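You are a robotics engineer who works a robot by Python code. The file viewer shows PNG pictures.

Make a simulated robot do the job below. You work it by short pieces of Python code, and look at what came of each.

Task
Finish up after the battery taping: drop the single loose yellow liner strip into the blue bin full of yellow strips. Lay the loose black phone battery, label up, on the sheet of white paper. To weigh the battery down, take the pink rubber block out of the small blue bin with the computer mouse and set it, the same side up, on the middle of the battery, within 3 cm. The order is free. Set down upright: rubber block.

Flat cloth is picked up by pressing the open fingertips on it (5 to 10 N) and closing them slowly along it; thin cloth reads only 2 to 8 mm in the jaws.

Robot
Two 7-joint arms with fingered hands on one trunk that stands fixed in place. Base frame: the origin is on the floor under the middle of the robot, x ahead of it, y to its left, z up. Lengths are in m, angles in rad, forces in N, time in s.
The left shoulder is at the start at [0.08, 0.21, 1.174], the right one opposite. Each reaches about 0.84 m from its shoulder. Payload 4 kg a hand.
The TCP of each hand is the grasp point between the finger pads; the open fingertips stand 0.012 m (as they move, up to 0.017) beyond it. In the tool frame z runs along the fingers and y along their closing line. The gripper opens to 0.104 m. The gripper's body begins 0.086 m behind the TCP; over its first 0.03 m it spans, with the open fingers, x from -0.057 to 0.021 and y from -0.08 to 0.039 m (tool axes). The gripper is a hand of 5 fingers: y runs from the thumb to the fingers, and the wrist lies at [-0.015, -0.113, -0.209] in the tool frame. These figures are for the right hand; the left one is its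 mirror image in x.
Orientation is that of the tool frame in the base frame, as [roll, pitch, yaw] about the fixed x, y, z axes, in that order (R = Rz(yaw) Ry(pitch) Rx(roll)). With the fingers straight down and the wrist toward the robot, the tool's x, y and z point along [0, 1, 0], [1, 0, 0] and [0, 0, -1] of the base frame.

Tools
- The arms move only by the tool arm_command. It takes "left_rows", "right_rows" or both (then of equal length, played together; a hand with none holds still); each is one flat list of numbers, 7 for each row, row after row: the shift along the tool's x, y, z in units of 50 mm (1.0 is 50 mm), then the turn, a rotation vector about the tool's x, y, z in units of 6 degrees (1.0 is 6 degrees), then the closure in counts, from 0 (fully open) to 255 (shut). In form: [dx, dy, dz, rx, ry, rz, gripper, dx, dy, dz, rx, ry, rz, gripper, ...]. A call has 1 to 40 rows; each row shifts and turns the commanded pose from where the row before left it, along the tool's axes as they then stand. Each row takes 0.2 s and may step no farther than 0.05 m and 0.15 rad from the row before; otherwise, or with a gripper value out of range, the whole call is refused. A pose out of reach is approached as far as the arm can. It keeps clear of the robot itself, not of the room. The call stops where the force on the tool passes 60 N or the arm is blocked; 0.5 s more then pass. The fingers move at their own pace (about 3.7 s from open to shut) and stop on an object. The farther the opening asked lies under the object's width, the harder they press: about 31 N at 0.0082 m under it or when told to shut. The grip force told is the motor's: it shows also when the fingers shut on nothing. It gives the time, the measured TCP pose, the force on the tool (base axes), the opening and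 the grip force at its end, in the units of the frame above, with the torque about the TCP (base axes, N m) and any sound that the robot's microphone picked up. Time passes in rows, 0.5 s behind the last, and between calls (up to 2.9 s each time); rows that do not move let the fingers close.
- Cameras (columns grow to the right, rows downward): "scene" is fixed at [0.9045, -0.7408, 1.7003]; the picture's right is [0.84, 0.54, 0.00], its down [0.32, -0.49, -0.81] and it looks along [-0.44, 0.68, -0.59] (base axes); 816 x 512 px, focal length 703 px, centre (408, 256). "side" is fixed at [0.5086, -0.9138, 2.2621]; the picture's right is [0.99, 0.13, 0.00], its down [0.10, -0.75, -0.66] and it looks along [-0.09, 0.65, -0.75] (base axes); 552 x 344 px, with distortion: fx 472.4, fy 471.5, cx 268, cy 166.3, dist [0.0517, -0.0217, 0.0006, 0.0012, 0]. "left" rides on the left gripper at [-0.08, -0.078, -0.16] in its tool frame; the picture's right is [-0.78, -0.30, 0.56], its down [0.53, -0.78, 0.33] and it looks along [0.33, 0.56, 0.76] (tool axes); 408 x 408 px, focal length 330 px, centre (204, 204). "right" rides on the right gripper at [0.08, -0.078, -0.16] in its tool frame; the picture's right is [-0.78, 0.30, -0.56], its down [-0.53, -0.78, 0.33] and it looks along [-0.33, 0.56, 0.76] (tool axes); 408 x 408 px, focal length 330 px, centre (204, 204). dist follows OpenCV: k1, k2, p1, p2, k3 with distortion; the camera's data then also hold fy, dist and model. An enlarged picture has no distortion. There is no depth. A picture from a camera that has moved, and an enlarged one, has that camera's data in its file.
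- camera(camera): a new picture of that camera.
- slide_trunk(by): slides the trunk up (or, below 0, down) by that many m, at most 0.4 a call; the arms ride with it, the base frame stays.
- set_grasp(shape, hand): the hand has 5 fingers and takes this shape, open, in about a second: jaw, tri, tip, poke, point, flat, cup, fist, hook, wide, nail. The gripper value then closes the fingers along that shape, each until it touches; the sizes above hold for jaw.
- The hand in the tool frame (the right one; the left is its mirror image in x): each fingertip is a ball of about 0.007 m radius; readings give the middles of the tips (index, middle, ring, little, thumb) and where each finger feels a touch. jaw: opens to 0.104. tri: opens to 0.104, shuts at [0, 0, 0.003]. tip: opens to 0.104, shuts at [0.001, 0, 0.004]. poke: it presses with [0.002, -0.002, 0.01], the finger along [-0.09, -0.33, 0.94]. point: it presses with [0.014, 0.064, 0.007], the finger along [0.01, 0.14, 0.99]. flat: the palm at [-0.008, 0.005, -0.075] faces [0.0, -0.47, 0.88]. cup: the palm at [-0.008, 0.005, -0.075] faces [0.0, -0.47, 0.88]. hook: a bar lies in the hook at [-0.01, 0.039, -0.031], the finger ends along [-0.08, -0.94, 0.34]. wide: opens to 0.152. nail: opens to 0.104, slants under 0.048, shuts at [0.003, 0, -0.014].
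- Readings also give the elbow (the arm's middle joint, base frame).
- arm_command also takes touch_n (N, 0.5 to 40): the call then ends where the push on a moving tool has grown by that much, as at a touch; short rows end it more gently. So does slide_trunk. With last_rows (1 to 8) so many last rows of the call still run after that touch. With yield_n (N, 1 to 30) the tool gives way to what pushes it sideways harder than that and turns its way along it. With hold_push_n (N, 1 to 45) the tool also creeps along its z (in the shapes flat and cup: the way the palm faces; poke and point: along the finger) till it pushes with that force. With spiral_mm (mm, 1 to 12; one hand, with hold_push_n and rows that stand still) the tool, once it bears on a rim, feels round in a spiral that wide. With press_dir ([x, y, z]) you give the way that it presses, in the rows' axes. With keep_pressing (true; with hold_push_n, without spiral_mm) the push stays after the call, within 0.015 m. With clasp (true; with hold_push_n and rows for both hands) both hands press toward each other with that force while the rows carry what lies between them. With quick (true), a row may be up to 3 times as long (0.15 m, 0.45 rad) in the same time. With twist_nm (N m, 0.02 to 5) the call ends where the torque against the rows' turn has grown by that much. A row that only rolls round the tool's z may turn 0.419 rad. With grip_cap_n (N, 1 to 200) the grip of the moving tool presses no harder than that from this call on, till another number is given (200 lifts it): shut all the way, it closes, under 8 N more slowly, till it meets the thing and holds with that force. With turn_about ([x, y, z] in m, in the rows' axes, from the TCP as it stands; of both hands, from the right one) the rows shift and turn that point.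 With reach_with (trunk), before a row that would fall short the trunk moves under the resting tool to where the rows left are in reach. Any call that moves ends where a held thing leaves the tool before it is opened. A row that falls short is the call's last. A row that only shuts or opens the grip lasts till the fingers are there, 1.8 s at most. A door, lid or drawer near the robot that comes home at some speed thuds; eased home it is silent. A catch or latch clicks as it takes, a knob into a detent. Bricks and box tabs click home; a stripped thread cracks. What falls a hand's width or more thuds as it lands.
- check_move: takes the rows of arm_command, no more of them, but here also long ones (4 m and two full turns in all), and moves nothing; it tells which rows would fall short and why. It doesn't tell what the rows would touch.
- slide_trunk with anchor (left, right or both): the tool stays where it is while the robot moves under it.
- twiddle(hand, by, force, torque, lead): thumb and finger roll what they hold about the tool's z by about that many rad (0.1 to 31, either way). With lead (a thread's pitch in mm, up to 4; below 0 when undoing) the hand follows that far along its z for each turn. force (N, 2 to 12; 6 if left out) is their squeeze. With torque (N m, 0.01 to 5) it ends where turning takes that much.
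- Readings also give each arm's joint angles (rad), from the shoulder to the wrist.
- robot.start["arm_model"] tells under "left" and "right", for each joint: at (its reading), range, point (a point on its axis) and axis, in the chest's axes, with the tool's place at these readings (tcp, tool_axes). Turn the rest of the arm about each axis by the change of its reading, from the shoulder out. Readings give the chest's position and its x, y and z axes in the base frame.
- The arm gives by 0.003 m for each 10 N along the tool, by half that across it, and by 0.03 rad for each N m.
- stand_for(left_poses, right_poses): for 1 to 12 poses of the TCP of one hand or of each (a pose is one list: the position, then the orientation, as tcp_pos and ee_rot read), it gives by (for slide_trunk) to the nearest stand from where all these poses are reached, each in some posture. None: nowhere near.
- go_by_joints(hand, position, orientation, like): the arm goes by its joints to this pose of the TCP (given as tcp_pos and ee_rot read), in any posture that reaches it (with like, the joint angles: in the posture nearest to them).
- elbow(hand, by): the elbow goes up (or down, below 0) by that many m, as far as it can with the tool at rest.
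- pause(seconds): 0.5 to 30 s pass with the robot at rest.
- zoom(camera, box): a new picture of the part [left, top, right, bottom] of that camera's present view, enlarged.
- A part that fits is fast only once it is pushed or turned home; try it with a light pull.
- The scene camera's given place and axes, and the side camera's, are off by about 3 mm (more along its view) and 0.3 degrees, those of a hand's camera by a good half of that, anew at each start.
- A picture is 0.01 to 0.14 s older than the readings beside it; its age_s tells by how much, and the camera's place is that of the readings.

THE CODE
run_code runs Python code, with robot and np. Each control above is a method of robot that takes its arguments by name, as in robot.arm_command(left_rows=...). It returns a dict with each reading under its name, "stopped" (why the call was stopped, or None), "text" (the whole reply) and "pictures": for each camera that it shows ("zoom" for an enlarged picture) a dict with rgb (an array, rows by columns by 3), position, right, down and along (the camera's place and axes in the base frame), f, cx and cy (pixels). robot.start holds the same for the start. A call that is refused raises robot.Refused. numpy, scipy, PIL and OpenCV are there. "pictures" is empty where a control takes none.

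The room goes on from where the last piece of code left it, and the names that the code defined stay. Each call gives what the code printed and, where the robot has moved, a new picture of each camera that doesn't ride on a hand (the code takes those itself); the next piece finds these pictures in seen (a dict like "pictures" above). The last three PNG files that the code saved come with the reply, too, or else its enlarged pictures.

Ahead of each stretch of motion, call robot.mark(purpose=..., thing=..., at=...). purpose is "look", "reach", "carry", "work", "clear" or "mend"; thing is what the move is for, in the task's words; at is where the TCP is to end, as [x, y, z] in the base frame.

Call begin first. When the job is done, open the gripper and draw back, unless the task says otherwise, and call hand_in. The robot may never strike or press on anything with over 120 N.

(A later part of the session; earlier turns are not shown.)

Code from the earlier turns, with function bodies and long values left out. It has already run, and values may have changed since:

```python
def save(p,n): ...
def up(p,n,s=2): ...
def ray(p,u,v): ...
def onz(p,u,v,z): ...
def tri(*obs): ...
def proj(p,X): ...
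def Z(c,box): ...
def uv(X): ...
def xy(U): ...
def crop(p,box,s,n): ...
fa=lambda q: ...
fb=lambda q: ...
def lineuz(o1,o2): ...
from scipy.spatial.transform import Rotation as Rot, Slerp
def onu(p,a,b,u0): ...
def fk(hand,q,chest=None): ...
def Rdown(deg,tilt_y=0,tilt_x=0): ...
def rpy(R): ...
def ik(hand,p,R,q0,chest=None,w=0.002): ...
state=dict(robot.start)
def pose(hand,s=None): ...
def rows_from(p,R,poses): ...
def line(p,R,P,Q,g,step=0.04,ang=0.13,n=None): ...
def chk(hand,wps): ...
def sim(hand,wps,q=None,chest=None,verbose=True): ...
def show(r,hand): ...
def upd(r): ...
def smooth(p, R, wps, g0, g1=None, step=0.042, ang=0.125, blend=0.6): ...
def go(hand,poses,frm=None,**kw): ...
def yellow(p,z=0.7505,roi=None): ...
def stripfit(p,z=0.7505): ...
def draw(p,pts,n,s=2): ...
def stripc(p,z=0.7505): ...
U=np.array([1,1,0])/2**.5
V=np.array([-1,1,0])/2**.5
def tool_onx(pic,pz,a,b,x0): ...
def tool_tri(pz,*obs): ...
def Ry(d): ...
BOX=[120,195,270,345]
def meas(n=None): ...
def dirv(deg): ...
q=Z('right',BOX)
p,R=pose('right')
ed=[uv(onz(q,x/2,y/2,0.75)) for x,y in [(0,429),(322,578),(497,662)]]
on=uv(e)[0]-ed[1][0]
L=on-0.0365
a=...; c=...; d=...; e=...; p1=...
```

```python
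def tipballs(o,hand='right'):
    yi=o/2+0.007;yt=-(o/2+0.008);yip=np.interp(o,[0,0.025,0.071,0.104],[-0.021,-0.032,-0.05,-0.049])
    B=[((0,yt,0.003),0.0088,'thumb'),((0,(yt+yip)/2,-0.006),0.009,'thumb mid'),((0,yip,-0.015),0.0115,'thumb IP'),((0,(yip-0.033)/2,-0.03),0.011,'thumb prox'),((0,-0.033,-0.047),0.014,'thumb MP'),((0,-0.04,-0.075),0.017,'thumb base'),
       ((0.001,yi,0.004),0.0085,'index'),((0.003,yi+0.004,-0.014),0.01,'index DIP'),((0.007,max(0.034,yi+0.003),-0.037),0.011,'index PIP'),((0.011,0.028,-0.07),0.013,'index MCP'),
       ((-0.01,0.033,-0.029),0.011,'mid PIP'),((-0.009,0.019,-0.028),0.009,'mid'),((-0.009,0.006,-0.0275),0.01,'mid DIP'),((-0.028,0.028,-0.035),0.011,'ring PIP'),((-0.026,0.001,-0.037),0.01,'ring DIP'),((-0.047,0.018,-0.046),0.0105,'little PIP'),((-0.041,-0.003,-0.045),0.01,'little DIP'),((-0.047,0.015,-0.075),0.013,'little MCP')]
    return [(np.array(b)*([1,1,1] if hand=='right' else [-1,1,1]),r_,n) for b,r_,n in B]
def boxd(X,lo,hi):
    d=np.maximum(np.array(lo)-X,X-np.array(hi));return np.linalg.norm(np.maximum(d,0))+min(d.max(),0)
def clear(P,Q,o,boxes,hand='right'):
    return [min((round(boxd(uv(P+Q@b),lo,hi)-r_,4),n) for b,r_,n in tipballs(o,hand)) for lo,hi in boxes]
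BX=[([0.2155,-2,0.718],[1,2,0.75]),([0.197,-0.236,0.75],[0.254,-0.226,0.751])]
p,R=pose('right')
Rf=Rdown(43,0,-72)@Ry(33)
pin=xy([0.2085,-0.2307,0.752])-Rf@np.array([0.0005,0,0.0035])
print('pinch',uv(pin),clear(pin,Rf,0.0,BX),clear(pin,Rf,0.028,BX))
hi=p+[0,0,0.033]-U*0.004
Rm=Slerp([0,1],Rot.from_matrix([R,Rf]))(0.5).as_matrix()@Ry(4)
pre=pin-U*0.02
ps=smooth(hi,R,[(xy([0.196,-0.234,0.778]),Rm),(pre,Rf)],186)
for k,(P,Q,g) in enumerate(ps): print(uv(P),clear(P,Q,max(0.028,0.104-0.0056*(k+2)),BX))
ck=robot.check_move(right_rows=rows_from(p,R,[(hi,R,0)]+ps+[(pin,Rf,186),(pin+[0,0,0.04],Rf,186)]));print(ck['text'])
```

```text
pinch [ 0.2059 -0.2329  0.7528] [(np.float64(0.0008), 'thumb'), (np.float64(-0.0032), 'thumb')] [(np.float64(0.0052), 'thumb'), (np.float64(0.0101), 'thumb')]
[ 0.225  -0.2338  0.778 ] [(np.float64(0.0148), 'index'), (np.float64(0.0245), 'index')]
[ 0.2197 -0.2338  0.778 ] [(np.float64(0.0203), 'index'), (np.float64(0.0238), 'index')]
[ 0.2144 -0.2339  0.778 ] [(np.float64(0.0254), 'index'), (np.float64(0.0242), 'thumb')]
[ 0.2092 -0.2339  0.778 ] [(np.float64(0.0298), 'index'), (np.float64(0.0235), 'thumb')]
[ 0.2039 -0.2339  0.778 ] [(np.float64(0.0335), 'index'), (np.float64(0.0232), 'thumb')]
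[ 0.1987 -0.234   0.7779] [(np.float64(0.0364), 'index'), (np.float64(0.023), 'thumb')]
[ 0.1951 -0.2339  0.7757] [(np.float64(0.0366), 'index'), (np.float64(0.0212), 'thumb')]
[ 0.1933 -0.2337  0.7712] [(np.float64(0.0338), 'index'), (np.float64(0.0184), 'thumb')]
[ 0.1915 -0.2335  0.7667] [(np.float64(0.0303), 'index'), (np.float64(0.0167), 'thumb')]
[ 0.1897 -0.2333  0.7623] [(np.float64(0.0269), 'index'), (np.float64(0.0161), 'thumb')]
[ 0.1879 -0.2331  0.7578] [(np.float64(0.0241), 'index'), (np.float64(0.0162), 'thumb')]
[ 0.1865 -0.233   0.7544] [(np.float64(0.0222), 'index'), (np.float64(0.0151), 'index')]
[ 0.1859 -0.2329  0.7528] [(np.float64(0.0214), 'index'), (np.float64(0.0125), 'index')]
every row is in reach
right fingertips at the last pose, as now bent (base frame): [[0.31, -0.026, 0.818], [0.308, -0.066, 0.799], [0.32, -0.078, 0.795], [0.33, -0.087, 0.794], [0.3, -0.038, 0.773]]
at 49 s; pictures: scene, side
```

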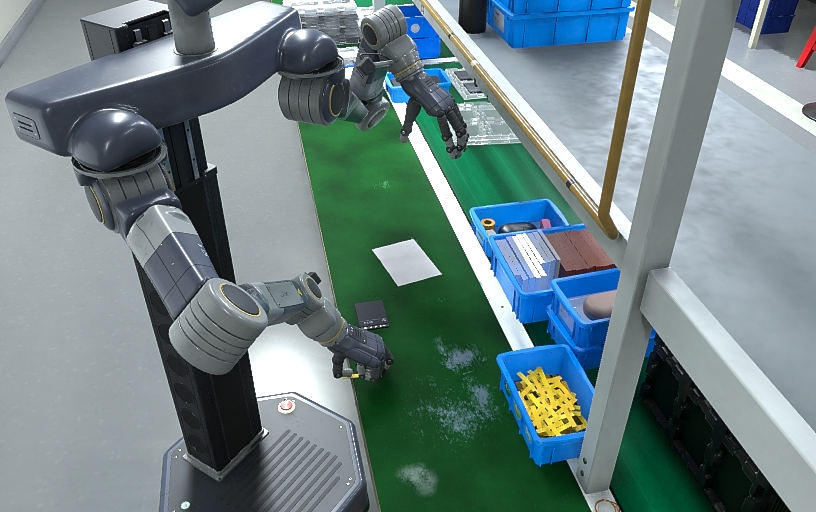

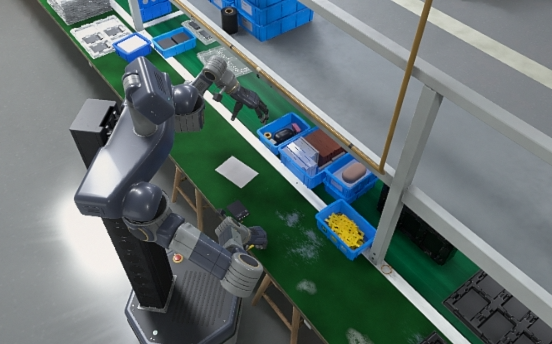

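```python
pre=pin-U*0.023
ps=smooth(hi,R,[(xy([0.19,-0.234,0.788]),Rm),(pre,Rf)],186,ang=0.1)
ck=robot.check_move(right_rows=rows_from(p,R,[(hi,R,0)]+ps+[(pin,Rf,186),(pin+[0,0,0.04],Rf,186)]));print(ck['text'])
if ck['text'].startswith('every'):
    robot.mark(purpose='reach',thing='loose yellow liner strip',at=[float(x) for x in pin])
    go('right',[(p+U*0.003+[0,0,0.005],R,177),(p+U*0.002+[0,0,0.02],R,177),(hi,R,177)],frm=(p,R),grip_cap_n=30)
    upd(robot.set_grasp(shape='tip',hand='right'))
    go('right',ps)
    q=robot.camera(camera='right')['pictures']['right'];up(q,'a.png')
    s=Z('scene',[300,340,400,402]);save(s,'b.png')
    dd=Z('side',[215,215,295,265]);up(dd,'c.png')
```

```text
right hand would fall short: row 12 (row 12: joint 1, 3 at its end (1 is at the shoulder); short by 0.006 m and 0.105 rad; another posture of the arm reaches the last pose; with reach_with the robot looks for a place from which the rows are in reach)
right fingertips at the last pose, as now bent (base frame): [[0.311, -0.025, 0.817], [0.308, -0.066, 0.799], [0.321, -0.078, 0.795], [0.331, -0.087, 0.794], [0.301, -0.037, 0.773]]
at 49 s; pictures: scene, side
```

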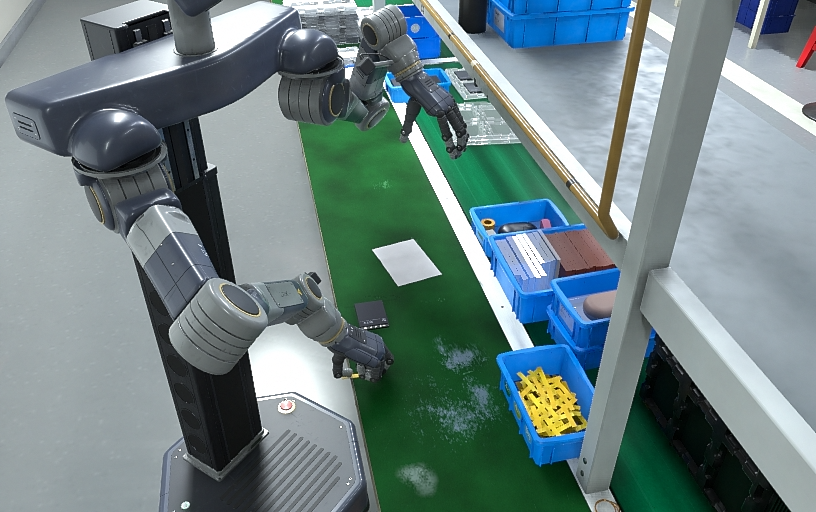

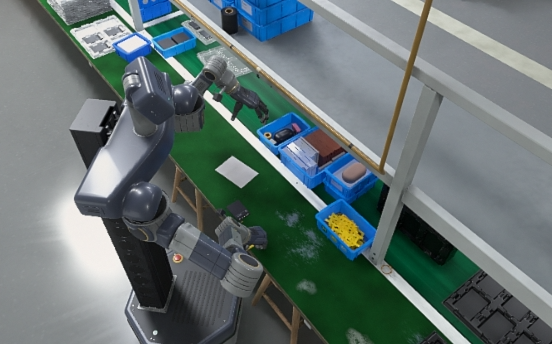

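```python
Rf=Rdown(43,0,-72)@Ry(36)
pin=xy([0.2085,-0.2307,0.752])-Rf@np.array([0.0005,0,0.0035]);pre=pin-U*0.023
print(sorted((round(boxd(uv(pin+Rf@b),*BX[0])-r_,4),n) for b,r_,n in tipballs(0.005))[:5])
Rm=Slerp([0,1],Rot.from_matrix([R,Rf]))(0.5).as_matrix()@Ry(17)
ps=smooth(hi,R,[(xy([0.195,-0.238,0.786]),Rm),(pre,Rf)],186,ang=0.11)
print([min(x[0] for x in clear(P,Q,max(0.028,0.104-0.0056*(k+2)),BX)) for k,(P,Q,g) in enumerate(ps)])
sim('right',[(P,Q) for P,Q,g in ps[1::2]])
ck=robot.check_move(right_rows=rows_from(p,R,[(hi,R,0)]+ps+[(pin,Rf,186),(pin+[0,0,0.04],Rf,186)]));print(ck['text'])
if ck['text'].startswith('every'):
    robot.mark(purpose='reach',thing='loose yellow liner strip',at=[float(x) for x in pin])
    go('right',[(p+U*0.003+[0,0,0.005],R,177),(p+U*0.002+[0,0,0.02],R,177),(hi,R,177)],frm=(p,R),grip_cap_n=30)
    upd(robot.set_grasp(shape='tip',hand='right'))
    go('right',ps)
    q=robot.camera(camera='right')['pictures']['right'];up(q,'a.png')
    s=Z('scene',[300,340,400,402]);save(s,'b.png')
    dd=Z('side',[215,215,295,265]);up(dd,'c.png')
```

```text
[(np.float64(0.0016), 'thumb'), (np.float64(0.0032), 'index'), (np.float64(0.0104), 'thumb mid'), (np.float64(0.0145), 'little DIP'), (np.float64(0.016), 'ring DIP')]
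[np.float64(0.0144), np.float64(0.0193), np.float64(0.024), np.float64(0.0244), np.float64(0.0236), np.float64(0.0231), np.float64(0.0227), np.float64(0.0226), np.float64(0.0211), np.float64(0.017), np.float64(0.0136), np.float64(0.0115), np.float64(0.0114), np.float64(0.0138), np.float64(0.0142), np.float64(0.013)]
[ 0.53  1.39 -2.36  2.04  0.11 -0.69  1.62] 0.0 elbow uv [-0.031 -0.496  1.133] wrist uv [ 0.099 -0.272  0.981]
[ 0.84  1.26 -2.41  2.01 -0.19 -0.39  1.59] 0.0 elbow uv [-0.122 -0.493  1.097] wrist uv [ 0.066 -0.306  0.955]
[ 1.15  1.11 -2.42  1.91 -0.36  0.    1.49] 0.0 elbow uv [-0.203 -0.457  1.054] wrist uv [ 0.04  -0.338  0.921]
[ 1.35  0.98 -2.41  1.76 -0.36  0.39  1.36] 0.0 elbow uv [-0.241 -0.414  1.019] wrist uv [ 0.021 -0.365  0.882]
[ 1.51  0.84 -2.43  1.59 -0.35  0.7   1.17] 0.0 elbow uv [-0.256 -0.37   0.984] wrist uv [ 0.004 -0.373  0.833]
[ 1.62  0.69 -2.45  1.39 -0.32  0.98  0.97] 0.0 elbow uv [-0.251 -0.331  0.952] wrist uv [-0.008 -0.369  0.779]
[ 1.64  0.55 -2.42  1.14 -0.29  1.29  0.8 ] 0.0 elbow uv [-0.227 -0.305  0.925] wrist uv [-0.011 -0.365  0.724]
[ 1.6   0.46 -2.35  0.98 -0.29  1.46  0.72] 0.0 elbow uv [-0.207 -0.294  0.911] wrist uv [-0.009 -0.362  0.694]
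every row is in reach
right fingertips at the last pose, as now bent (base frame): [[0.311, -0.026, 0.817], [0.31, -0.066, 0.798], [0.324, -0.078, 0.794], [0.334, -0.086, 0.793], [0.301, -0.038, 0.773]]
stopped: None
time: 49.5
right_tcp_pos: [0.3252, -0.0038, 0.7778]
right_ee_rot: [-3.074, -0.007, 2.302]
right_force: [-0.3, -1.5, -0.6]
right_ft_torque: [-0.03, -0.02, 0.01]
right_opening: 0.032
right_gripper_force: 0.1
right_shape: nail
right_fingertips: [[0.0021, 0.023, -0.0138], [-0.0093, -0.0045, -0.0466], [-0.0251, -0.0077, -0.0558], [-0.0377, -0.008, -0.0611], [0.0012, -0.0241, -0.0154]]
right_joint angles: [0.342, 1.438, -2.299, 2.023, 0.361, -0.874, 1.581]
right_elbow: [0.354, -0.3225, 1.1498]
right joints allow a turn about the tool's z of: [1.92, -0.873]
trunk travel left (down, up): [-0.548, 0.292]
chest position: [0.0008, 0.0005, 1.1735]
chest axes: [[1.0, 0.0, -0.0015], [0.0, 1.0, -0.0007], [0.0015, 0.0007, 1.0]]
stopped: None
time: 54.2
right_tcp_pos: [0.294, -0.036, 0.7519]
right_ee_rot: [1.827, -0.184, 2.926]
right_force: [0.6, 0.4, 0.4]
right_ft_torque: [-0.04, -0.03, -0.02]
right_opening: 0.0301
right_gripper_force: 0.0
right_shape: tip
right_fingertips: [[0.0008, 0.0215, 0.004], [-0.0079, -0.0043, -0.047], [-0.0251, -0.0077, -0.0558], [-0.0357, -0.0078, -0.0616], [-0.0003, -0.0218, 0.0029]]
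right_joint angles: [1.583, 0.471, -2.368, 0.981, -0.258, 1.463, 0.703]
right_elbow: [0.0646, -0.3588, 0.9121]
right joints allow a turn about the tool's z of: [0.175, -3.491]
trunk travel left (down, up): [-0.548, 0.292]
chest position: [0.0007, -0.0001, 1.1739]
chest axes: [[1.0, 0.0, -0.001], [0.0, 1.0, -0.0006], [0.001, 0.0006, 1.0]]
at 54 s; pictures: scene, side, a.png, b.png, c.png
```

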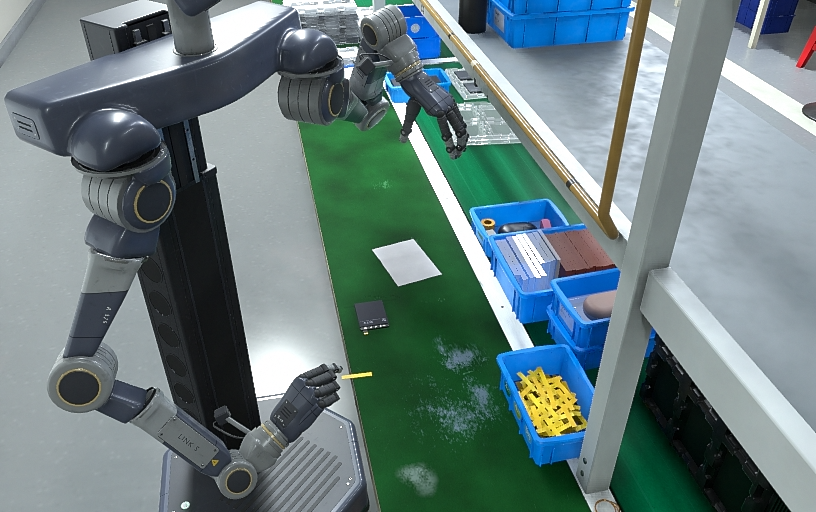

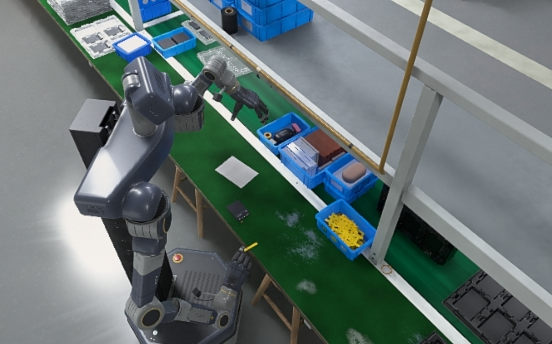

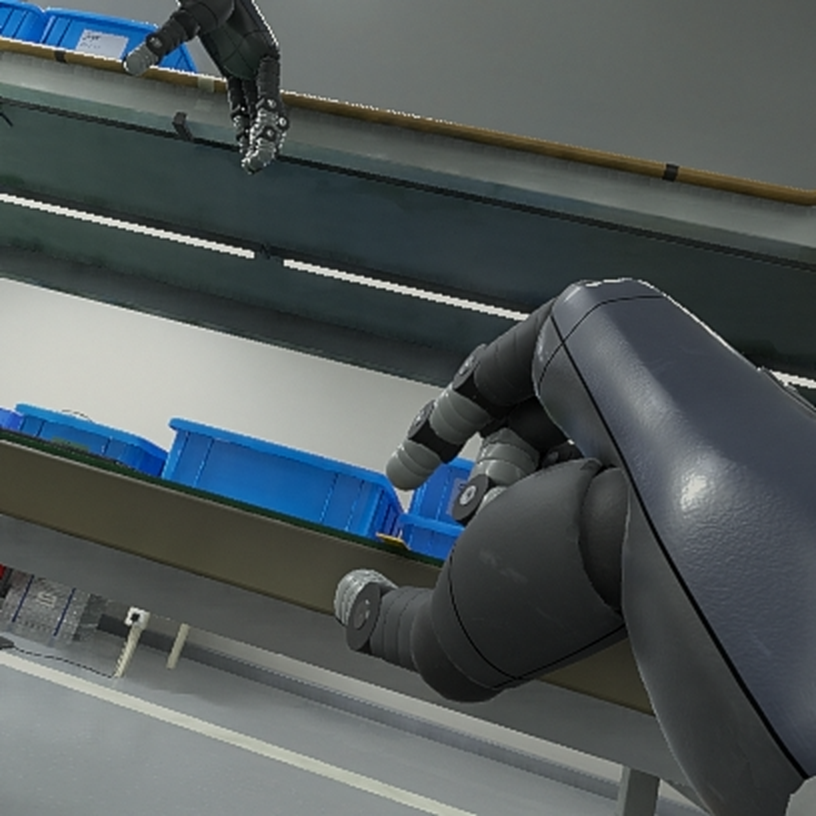

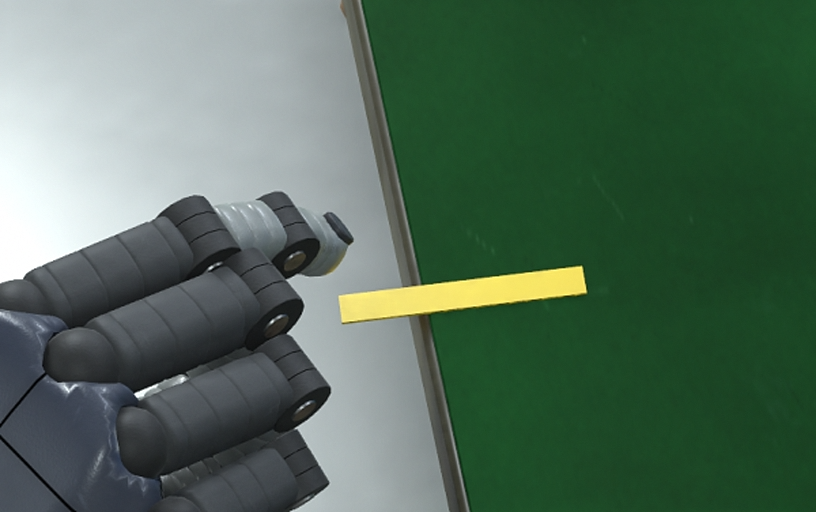

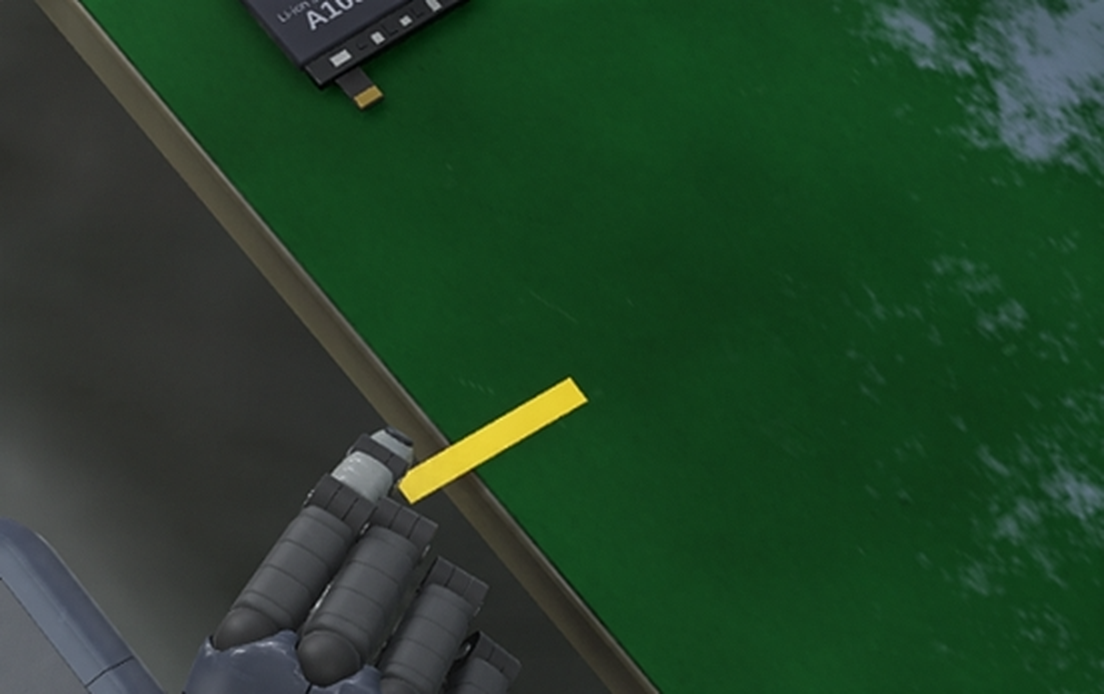

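```python
UN1=q;UN1z=Z('right',[0,20,200,220]);up(UN1z,'c.png')
p,R=pose('right')
qz=Z('right',[150,215,250,315])
ft=np.array(state['right_fingertips'])
it=p+R@ft[0];th=p+R@ft[4]
print('index',uv(it),'thumb',uv(th))
X,e_=tri((s,317,243),(dd,388/2,456/2));print('index seen',uv(X),e_)
X1,e_=tri((s,342,323),(dd,412/2,503/2));print('strip near corner seen',uv(X1),e_)
print('scene',stripfit(s),'side',stripfit(dd))
print(uv(onz(s,317,243,it[2])),uv(onz(dd,388/2,456/2,it[2])))
for P_ in (s,dd):
    c_,a_,l_=stripc(P_);print(uv(c_-dirv(a_)*0.0282))
c0=xy([0.2252,-0.2314,0.7505]);d0=dirv(42.2);n0=dirv(132.2)
draw(qz,[(it,0.007),(th,0.0082),(c0-d0*0.0282+n0*0.0042,0),(c0-d0*0.0282-n0*0.0042,0),(c0+d0*0.0282+n0*0.0042,0)],'a.png')
```

```text
index [ 0.1918 -0.2307  0.7715] thumb [ 0.1781 -0.2317  0.7304]
index seen [ 0.19   -0.229   0.7719] [0.0012, 0.0012]
strip near corner seen [ 0.1939 -0.233   0.7496] [0.0012, 0.0012]
scene [320.42  -7.73  56.03   9.07  42.56] side [320.06  -4.81  56.54   9.18  42.35]
[ 0.189  -0.2296  0.7715] [ 0.1913 -0.228   0.7715]
[ 0.1927 -0.2308  0.7505]
[ 0.1948 -0.2284  0.7505]
at 54 s; pictures: c.png, a.png
```

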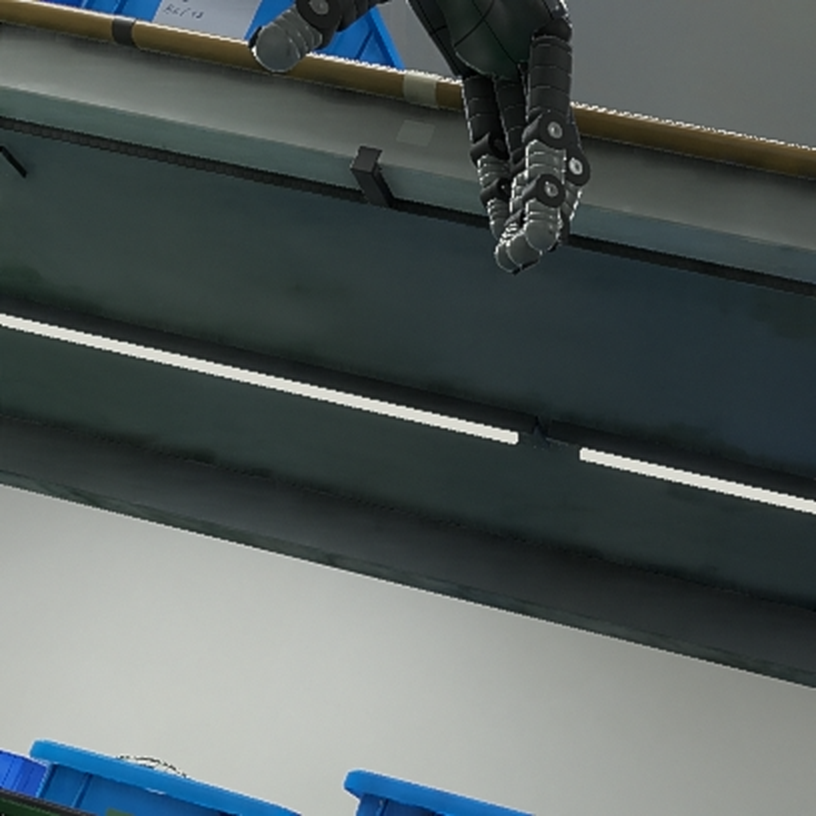

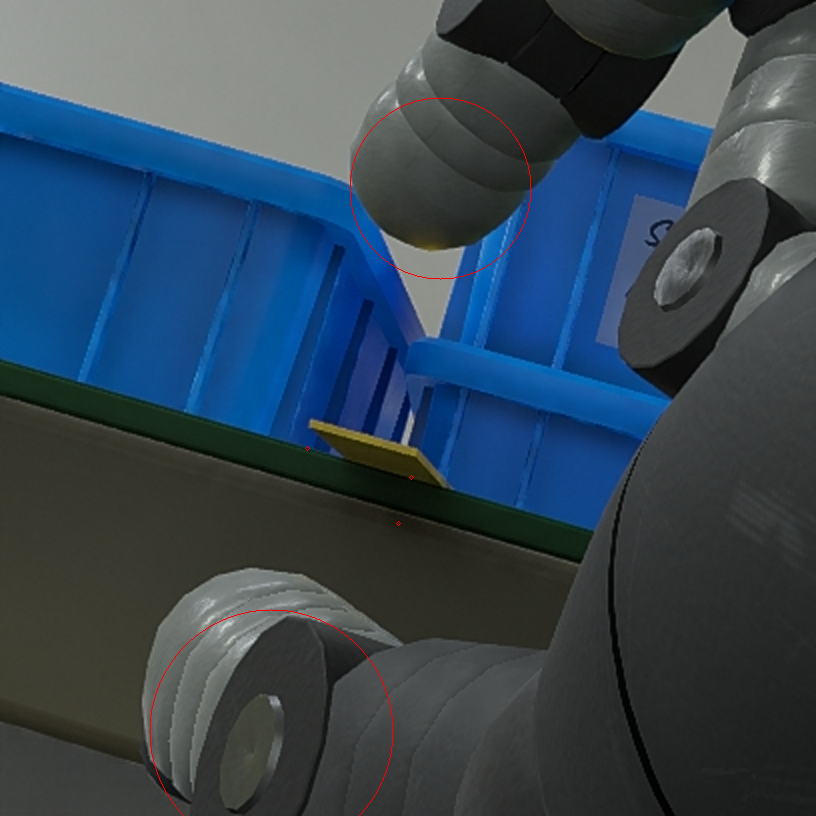

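```python
pin=p+U*0.022-V*0.0008+[0,0,0.0012]
robot.mark(purpose='reach',thing='loose yellow liner strip',at=[float(x) for x in pin])
go('right',[(p+(pin-p)*s_,R,g) for s_,g in ((0.25,195),(0.6,205),(0.88,215),(1,222))],frm=(p,R),grip_cap_n=6)
qz=Z('right',[140,215,240,315]);up(qz,'a.png')
s=Z('scene',[300,340,400,402]);save(s,'b.png')
dd=Z('side',[215,215,295,265]);up(dd,'c.png')
```

```text
stopped: None
time: 55.4
right_tcp_pos: [0.3096, -0.0201, 0.7543]
right_ee_rot: [1.83, -0.186, 2.926]
right_force: [0.4, 0.9, 0.6]
right_ft_torque: [-0.01, 0.0, 0.02]
right_opening: 0.0176
right_gripper_force: 0.1
right_shape: tip
right_fingertips: [[-0.0004, 0.0141, 0.0042], [-0.0079, -0.0047, -0.0466], [-0.0246, -0.0063, -0.0557], [-0.0357, -0.0078, -0.0616], [0.0011, -0.0153, 0.0021]]
right_joint angles: [1.499, 0.431, -2.278, 0.963, -0.276, 1.429, 0.726]
right_elbow: [0.073, -0.3479, 0.9078]
right joints allow a turn about the tool's z of: [0.349, -3.665]
trunk travel left (down, up): [-0.548, 0.292]
chest position: [0.0007, -0.0001, 1.1739]
chest axes: [[1.0, 0.0, -0.001], [0.0, 1.0, -0.0006], [0.001, 0.0006, 1.0]]
at 55 s; pictures: scene, side, a.png, b.png, c.png
```

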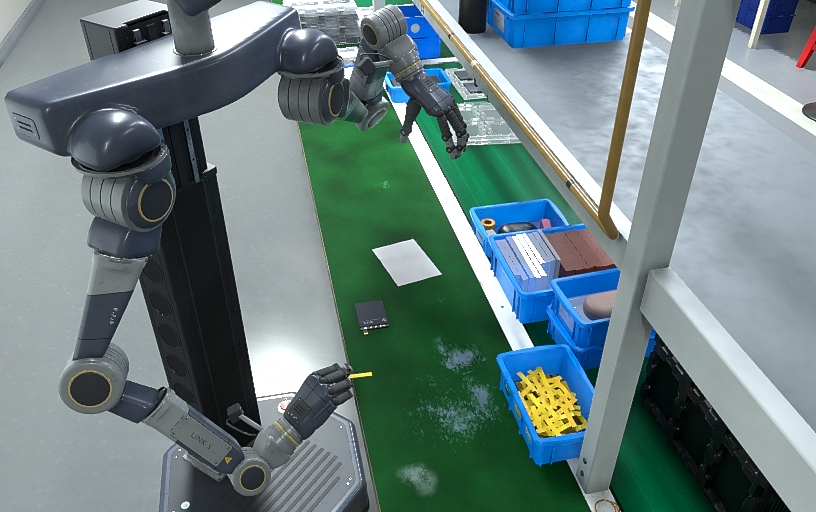

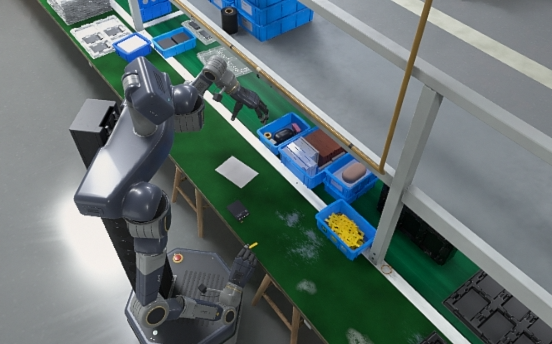

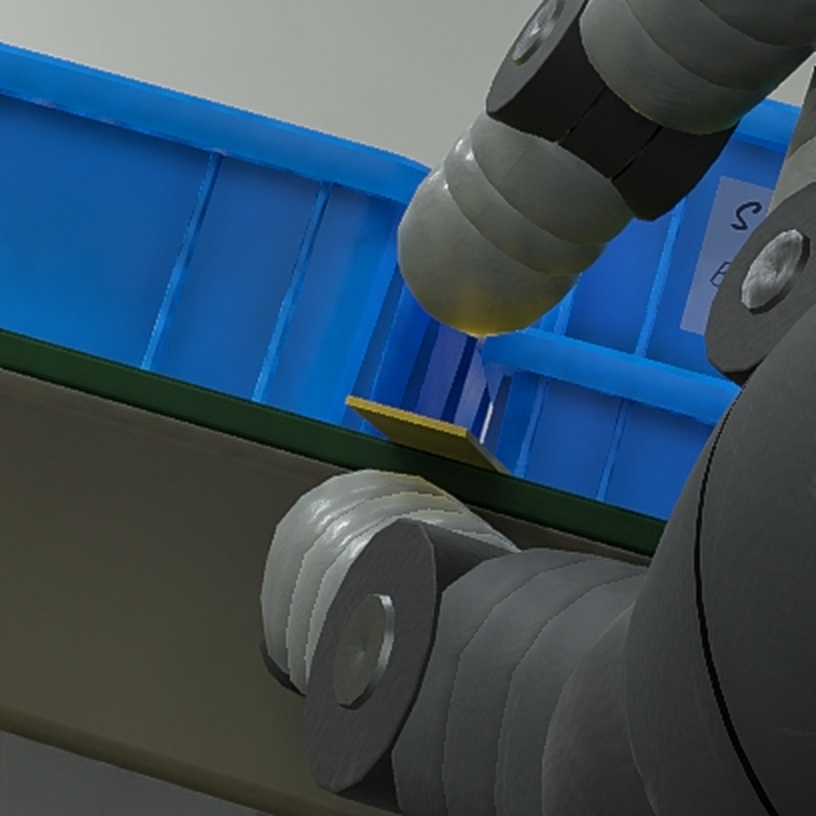

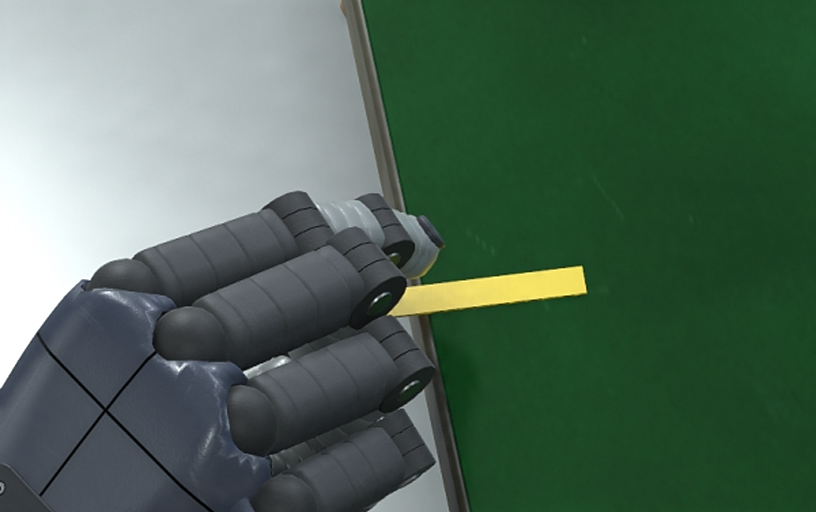

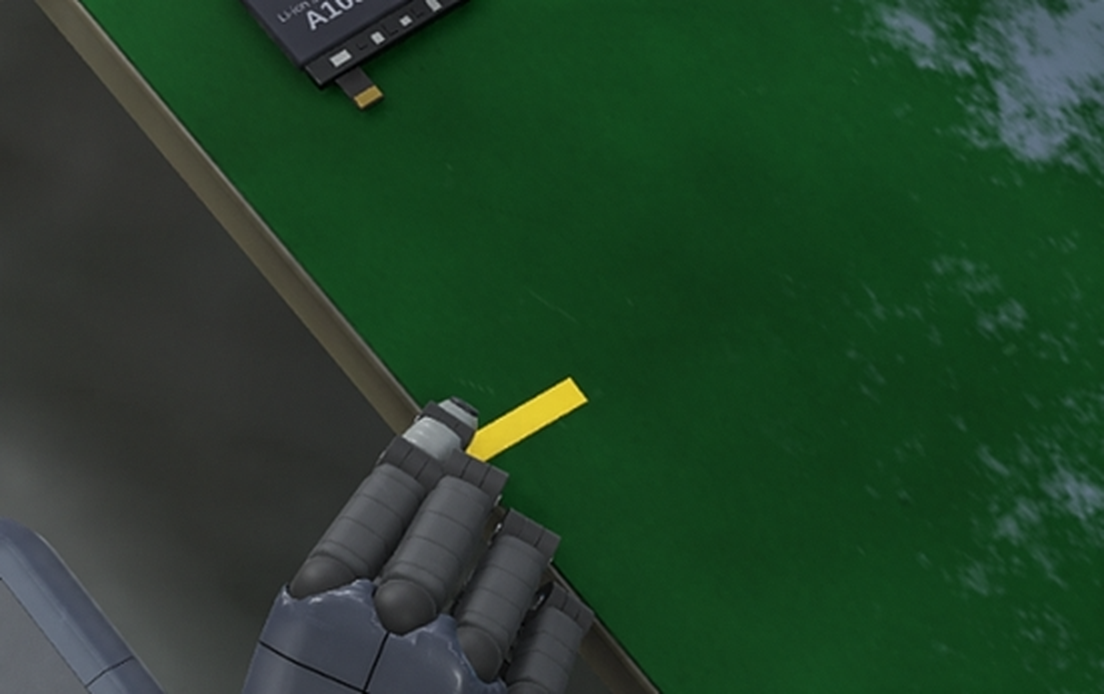

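```python
p,R=pose('right')
go('right',[(p,R,255)]*2,frm=(p,R),grip_cap_n=6)
qz=Z('right',[140,215,240,315]);up(qz,'a.png')
p,R=pose('right')
robot.mark(purpose='carry',thing='loose yellow liner strip',at=[float(x) for x in xy([0.52,-0.385,0.86])])
go('right',[(p+U*du+[0,0,dz],R,255) for du,dz in ((0,0.004),(0.001,0.011),(0.003,0.019),(0.006,0.028),(0.014,0.036))],frm=(p,R))
qz=Z('right',[130,215,250,335]);up(qz,'b.png')
s=Z('scene',[300,330,400,392]);save(s,'c.png')
```

```text
stopped: None
time: 56.7
right_tcp_pos: [0.3091, -0.0199, 0.7532]
right_ee_rot: [1.829, -0.185, 2.927]
right_force: [-1.0, -1.8, -0.4]
right_mean force: [-0.55, -0.8, 0.19]
right_ft_torque: [-0.02, 0.02, 0.01]
right_opening: 0.0002
right_gripper_force: 2.9
right_shape: tip
right_fingertips: [[0.0022, 0.0028, 0.0039], [-0.008, -0.0035, -0.0501], [-0.025, -0.0076, -0.058], [-0.0361, -0.0076, -0.0645], [-0.0001, -0.0084, 0.0029]]
right_touch: [[0.0005, -0.0014, 0.0043], -, -, -, [0.0004, -0.0051, 0.0038]]
right_joint angles: [1.501, 0.433, -2.279, 0.965, -0.276, 1.428, 0.726]
right_elbow: [0.0747, -0.3517, 0.9078]
right joints allow a turn about the tool's z of: [0.349, -3.665]
trunk travel left (down, up): [-0.548, 0.292]
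chest position: [0.0006, -0.0002, 1.1739]
chest axes: [[1.0, 0.0, -0.0009], [0.0, 1.0, -0.0005], [0.0009, 0.0005, 1.0]]
stopped: None
time: 58.1
right_tcp_pos: [0.3193, -0.0102, 0.7896]
right_ee_rot: [1.826, -0.18, 2.929]
right_force: [0.8, 0.6, 0.2]
right_ft_torque: [0.0, 0.04, 0.0]
right_opening: 0.0002
right_gripper_force: 3.1
right_shape: tip
right_fingertips: [[0.002, 0.0013, 0.0027], [-0.0075, -0.0028, -0.054], [-0.025, -0.0062, -0.0624], [-0.0349, -0.0073, -0.0668], [0.0, -0.0101, 0.003]]
right_touch: [[0.0003, -0.0023, 0.0024], -, -, -, [0.0009, -0.0036, 0.0022]]
right_joint angles: [1.532, 0.489, -2.311, 1.141, -0.255, 1.312, 0.77]
right_elbow: [0.0691, -0.365, 0.9133]
right joints allow a turn about the tool's z of: [0.349, -3.84]
trunk travel left (down, up): [-0.548, 0.292]
chest position: [0.0008, 0.0, 1.1739]
chest axes: [[1.0, 0.0, -0.0011], [0.0, 1.0, -0.0007], [0.0011, 0.0007, 1.0]]
at 58 s; pictures: scene, side, a.png, b.png, c.png
```

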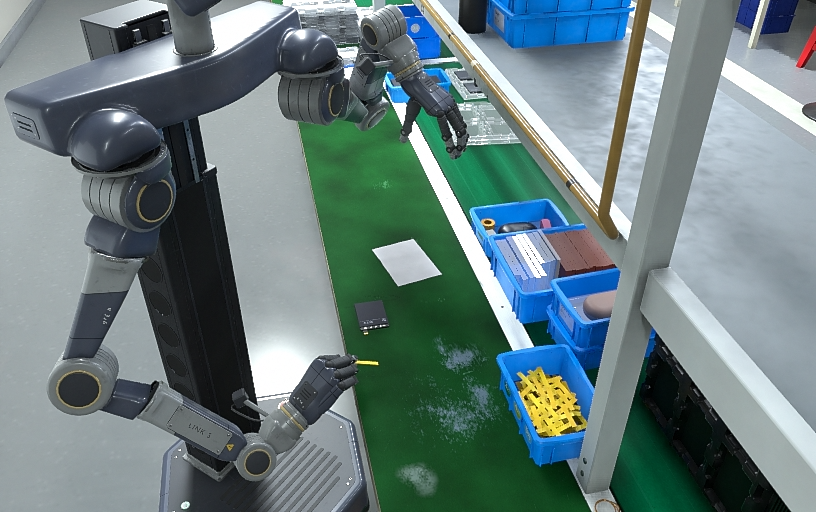

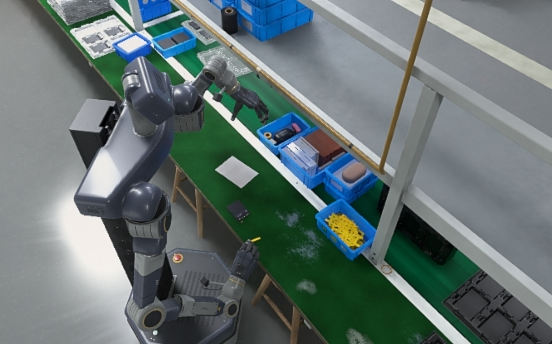

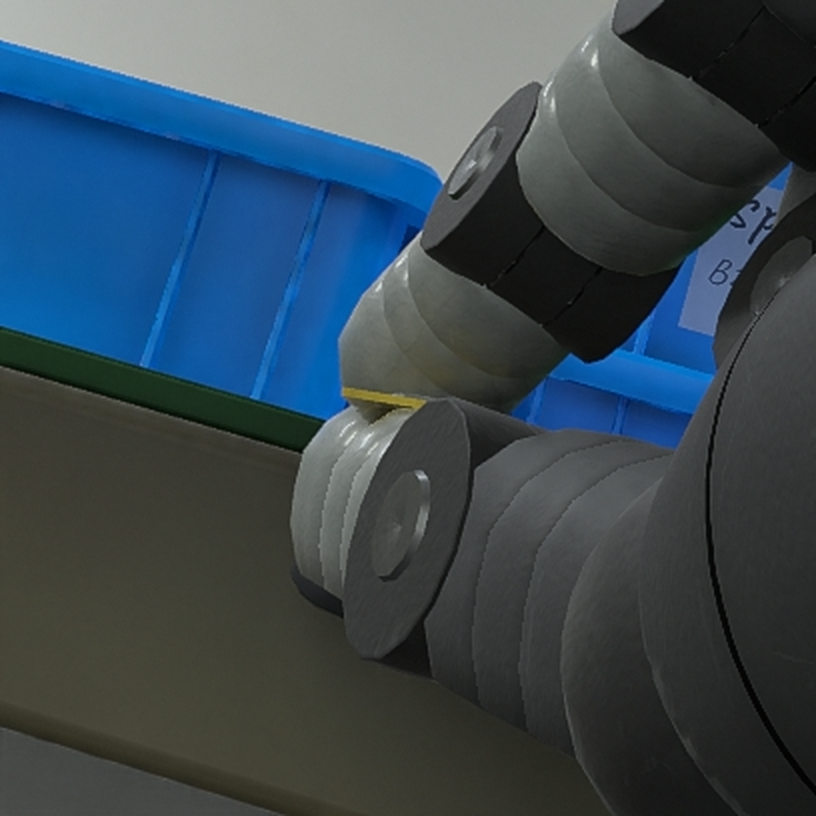

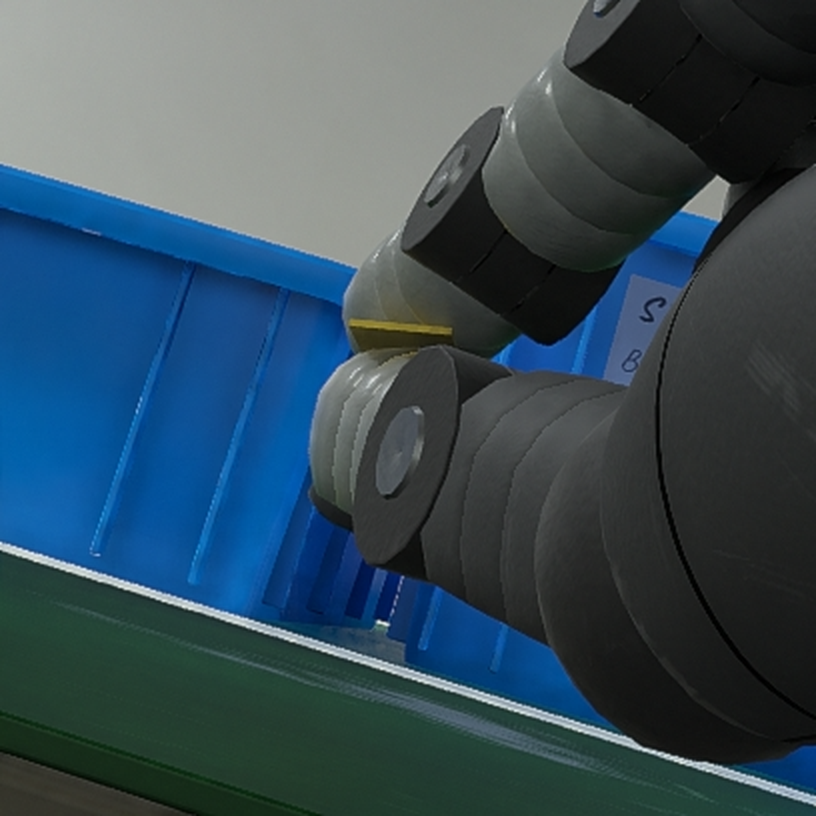

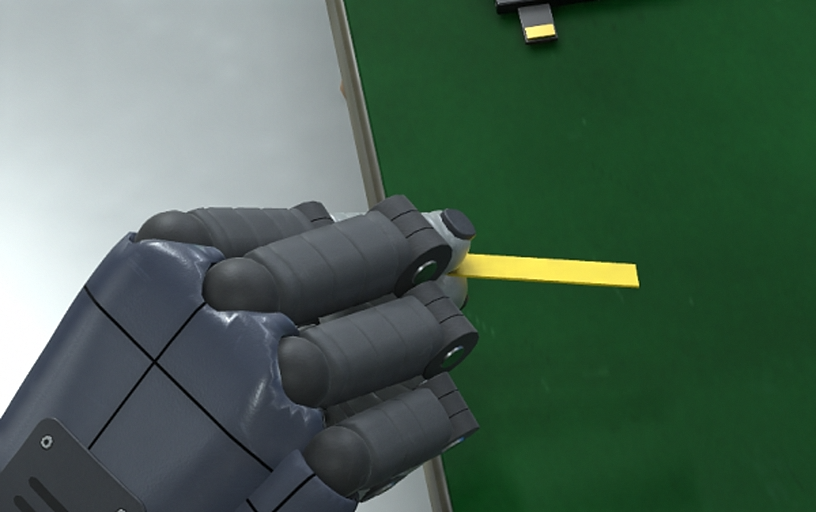

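```python
p,R=pose('right')
Rd=Rdown(45,0,-35)@Ry(15)
Rm=Slerp([0,1],Rot.from_matrix([R,Rd]))(0.35).as_matrix()
drop=xy([0.519,-0.388,0.843])
ps=smooth(p,R,[(xy([0.29,-0.27,0.85]),Rm),(xy([0.47,-0.365,0.885]),Rd),(drop,Rd)],255,step=0.036)
YB=[([0.465,-0.505,0.75],[0.48,-0.295,0.818]),([0.52,-0.57,0.75],[0.58,-0.515,1.8]),([0.52,-2,1.135],[1.2,2,1.21]),BX[0]]
def armclear(hand,ps,boxes,q=None):
    q=np.array(state[hand+'_joint angles']) if q is None else q;out=[]
    for P,Q,g in ps:
        q,e=ik(hand,P,Q,q,state['chest position']);pts=fk(hand,q,state['chest position'])[2]
        sx=1 if hand=='right' else -1
        B=[(pts[1]+(pts[3]-pts[1])*t,0.05) for t in (0.5,0.75,1)]+[(pts[3]+(pts[5]-pts[3])*t,0.045) for t in (0.25,0.5,0.75,1)]+[(pts[5]+(pts[6]-pts[5])*t,0.04) for t in (0.5,1,1.5,2,2.4)]+[(P+Q@np.array([0.085*sx,-0.085,-0.17]),0.025)]
        out.append([round(min(boxd(uv(b),lo,hi)-r_ for b,r_ in B),3) for lo,hi in boxes]+[round(e,4)])
    return np.array(out),q
print(armclear('right',ps,YB)[0])
print([min(x[0] for x in clear(P,Q,0.0,YB)) for P,Q,g in ps],clear(drop,Rd,0.025,YB))
print([round(min(boxd(uv(P+Q@np.array([-0.028,-0.003,0.041])),lo,hi) for lo,hi in YB),3) for P,Q,g in ps])
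ck=robot.check_move(right_rows=rows_from(p,R,ps));print(ck['text'])
if ck['text'].startswith('every') and armclear('right',ps,YB)[0][:,:4].min()>0.005:
    robot.mark(purpose='carry',thing='loose yellow liner strip',at=[float(x) for x in drop])
    go('right',ps,frm=(p,R))
    q=robot.camera(camera='right')['pictures']['right'];up(q,'a.png');Qb=q
    s=Z('scene',[465,335,665,475]);save(s,'b.png')
```

```text
[[0.25  0.37  0.436 0.03  0.   ]
 [0.226 0.344 0.399 0.046 0.   ]
 [0.204 0.317 0.363 0.067 0.   ]
 [0.18  0.286 0.33  0.084 0.   ]
 [0.154 0.252 0.3   0.098 0.   ]
 [0.13  0.218 0.271 0.11  0.   ]
 [0.109 0.185 0.242 0.121 0.   ]
 [0.093 0.151 0.214 0.132 0.   ]
 [0.082 0.119 0.192 0.139 0.   ]
 [0.061 0.092 0.193 0.126 0.   ]
 [0.042 0.074 0.203 0.11  0.   ]
 [0.034 0.066 0.207 0.102 0.   ]]
[np.float64(0.0235), np.float64(0.0453), np.float64(0.0688), np.float64(0.0825), np.float64(0.0904), np.float64(0.0912), np.float64(0.0699), np.float64(0.0546), np.float64(0.0476), np.float64(0.0336), np.float64(0.0213), np.float64(0.0168)] [(np.float64(0.0075), 'thumb IP'), (np.float64(0.0534), 'little MCP'), (np.float64(0.206), 'index MCP'), (np.float64(0.0701), 'thumb')]
[np.float64(0.03), np.float64(0.048), np.float64(0.065), np.float64(0.074), np.float64(0.078), np.float64(0.06), np.float64(0.035), np.float64(0.022), np.float64(0.025), np.float64(0.037), np.float64(0.055), np.float64(0.053)]
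every row is in reach
right fingertips at the last pose, as now bent (base frame): [[0.641, 0.096, 0.841], [0.635, 0.055, 0.883], [0.645, 0.039, 0.883], [0.652, 0.029, 0.884], [0.637, 0.089, 0.834]]
stopped: None
time: 61.0
right_tcp_pos: [0.6415, 0.092, 0.8415]
right_ee_rot: [2.514, -0.215, 2.506]
right_force: [0.5, -1.4, 0.2]
right_ft_torque: [0.03, 0.0, -0.01]
right_opening: 0.0002
right_gripper_force: 3.9
right_shape: tip
right_fingertips: [[0.0019, 0.0016, 0.0025], [-0.0075, -0.0023, -0.0582], [-0.0251, -0.0048, -0.0646], [-0.0371, -0.0059, -0.0697], [0.0004, -0.0091, 0.0032]]
right_touch: [[0.0016, -0.0027, 0.0024], -, -, -, [0.0014, -0.0034, 0.0033]]
right_joint angles: [0.253, 1.107, -1.663, 0.857, -0.126, 0.311, 1.51]
right_elbow: [0.3361, -0.2976, 1.0386]
right joints allow a turn about the tool's z of: [2.618, -0.698]
trunk travel left (down, up): [-0.548, 0.292]
chest position: [0.0027, 0.0005, 1.1736]
chest axes: [[1.0, 0.0, -0.0021], [0.0, 1.0, -0.001], [0.0021, 0.001, 1.0]]
at 61 s; pictures: scene, side, a.png, b.png
```

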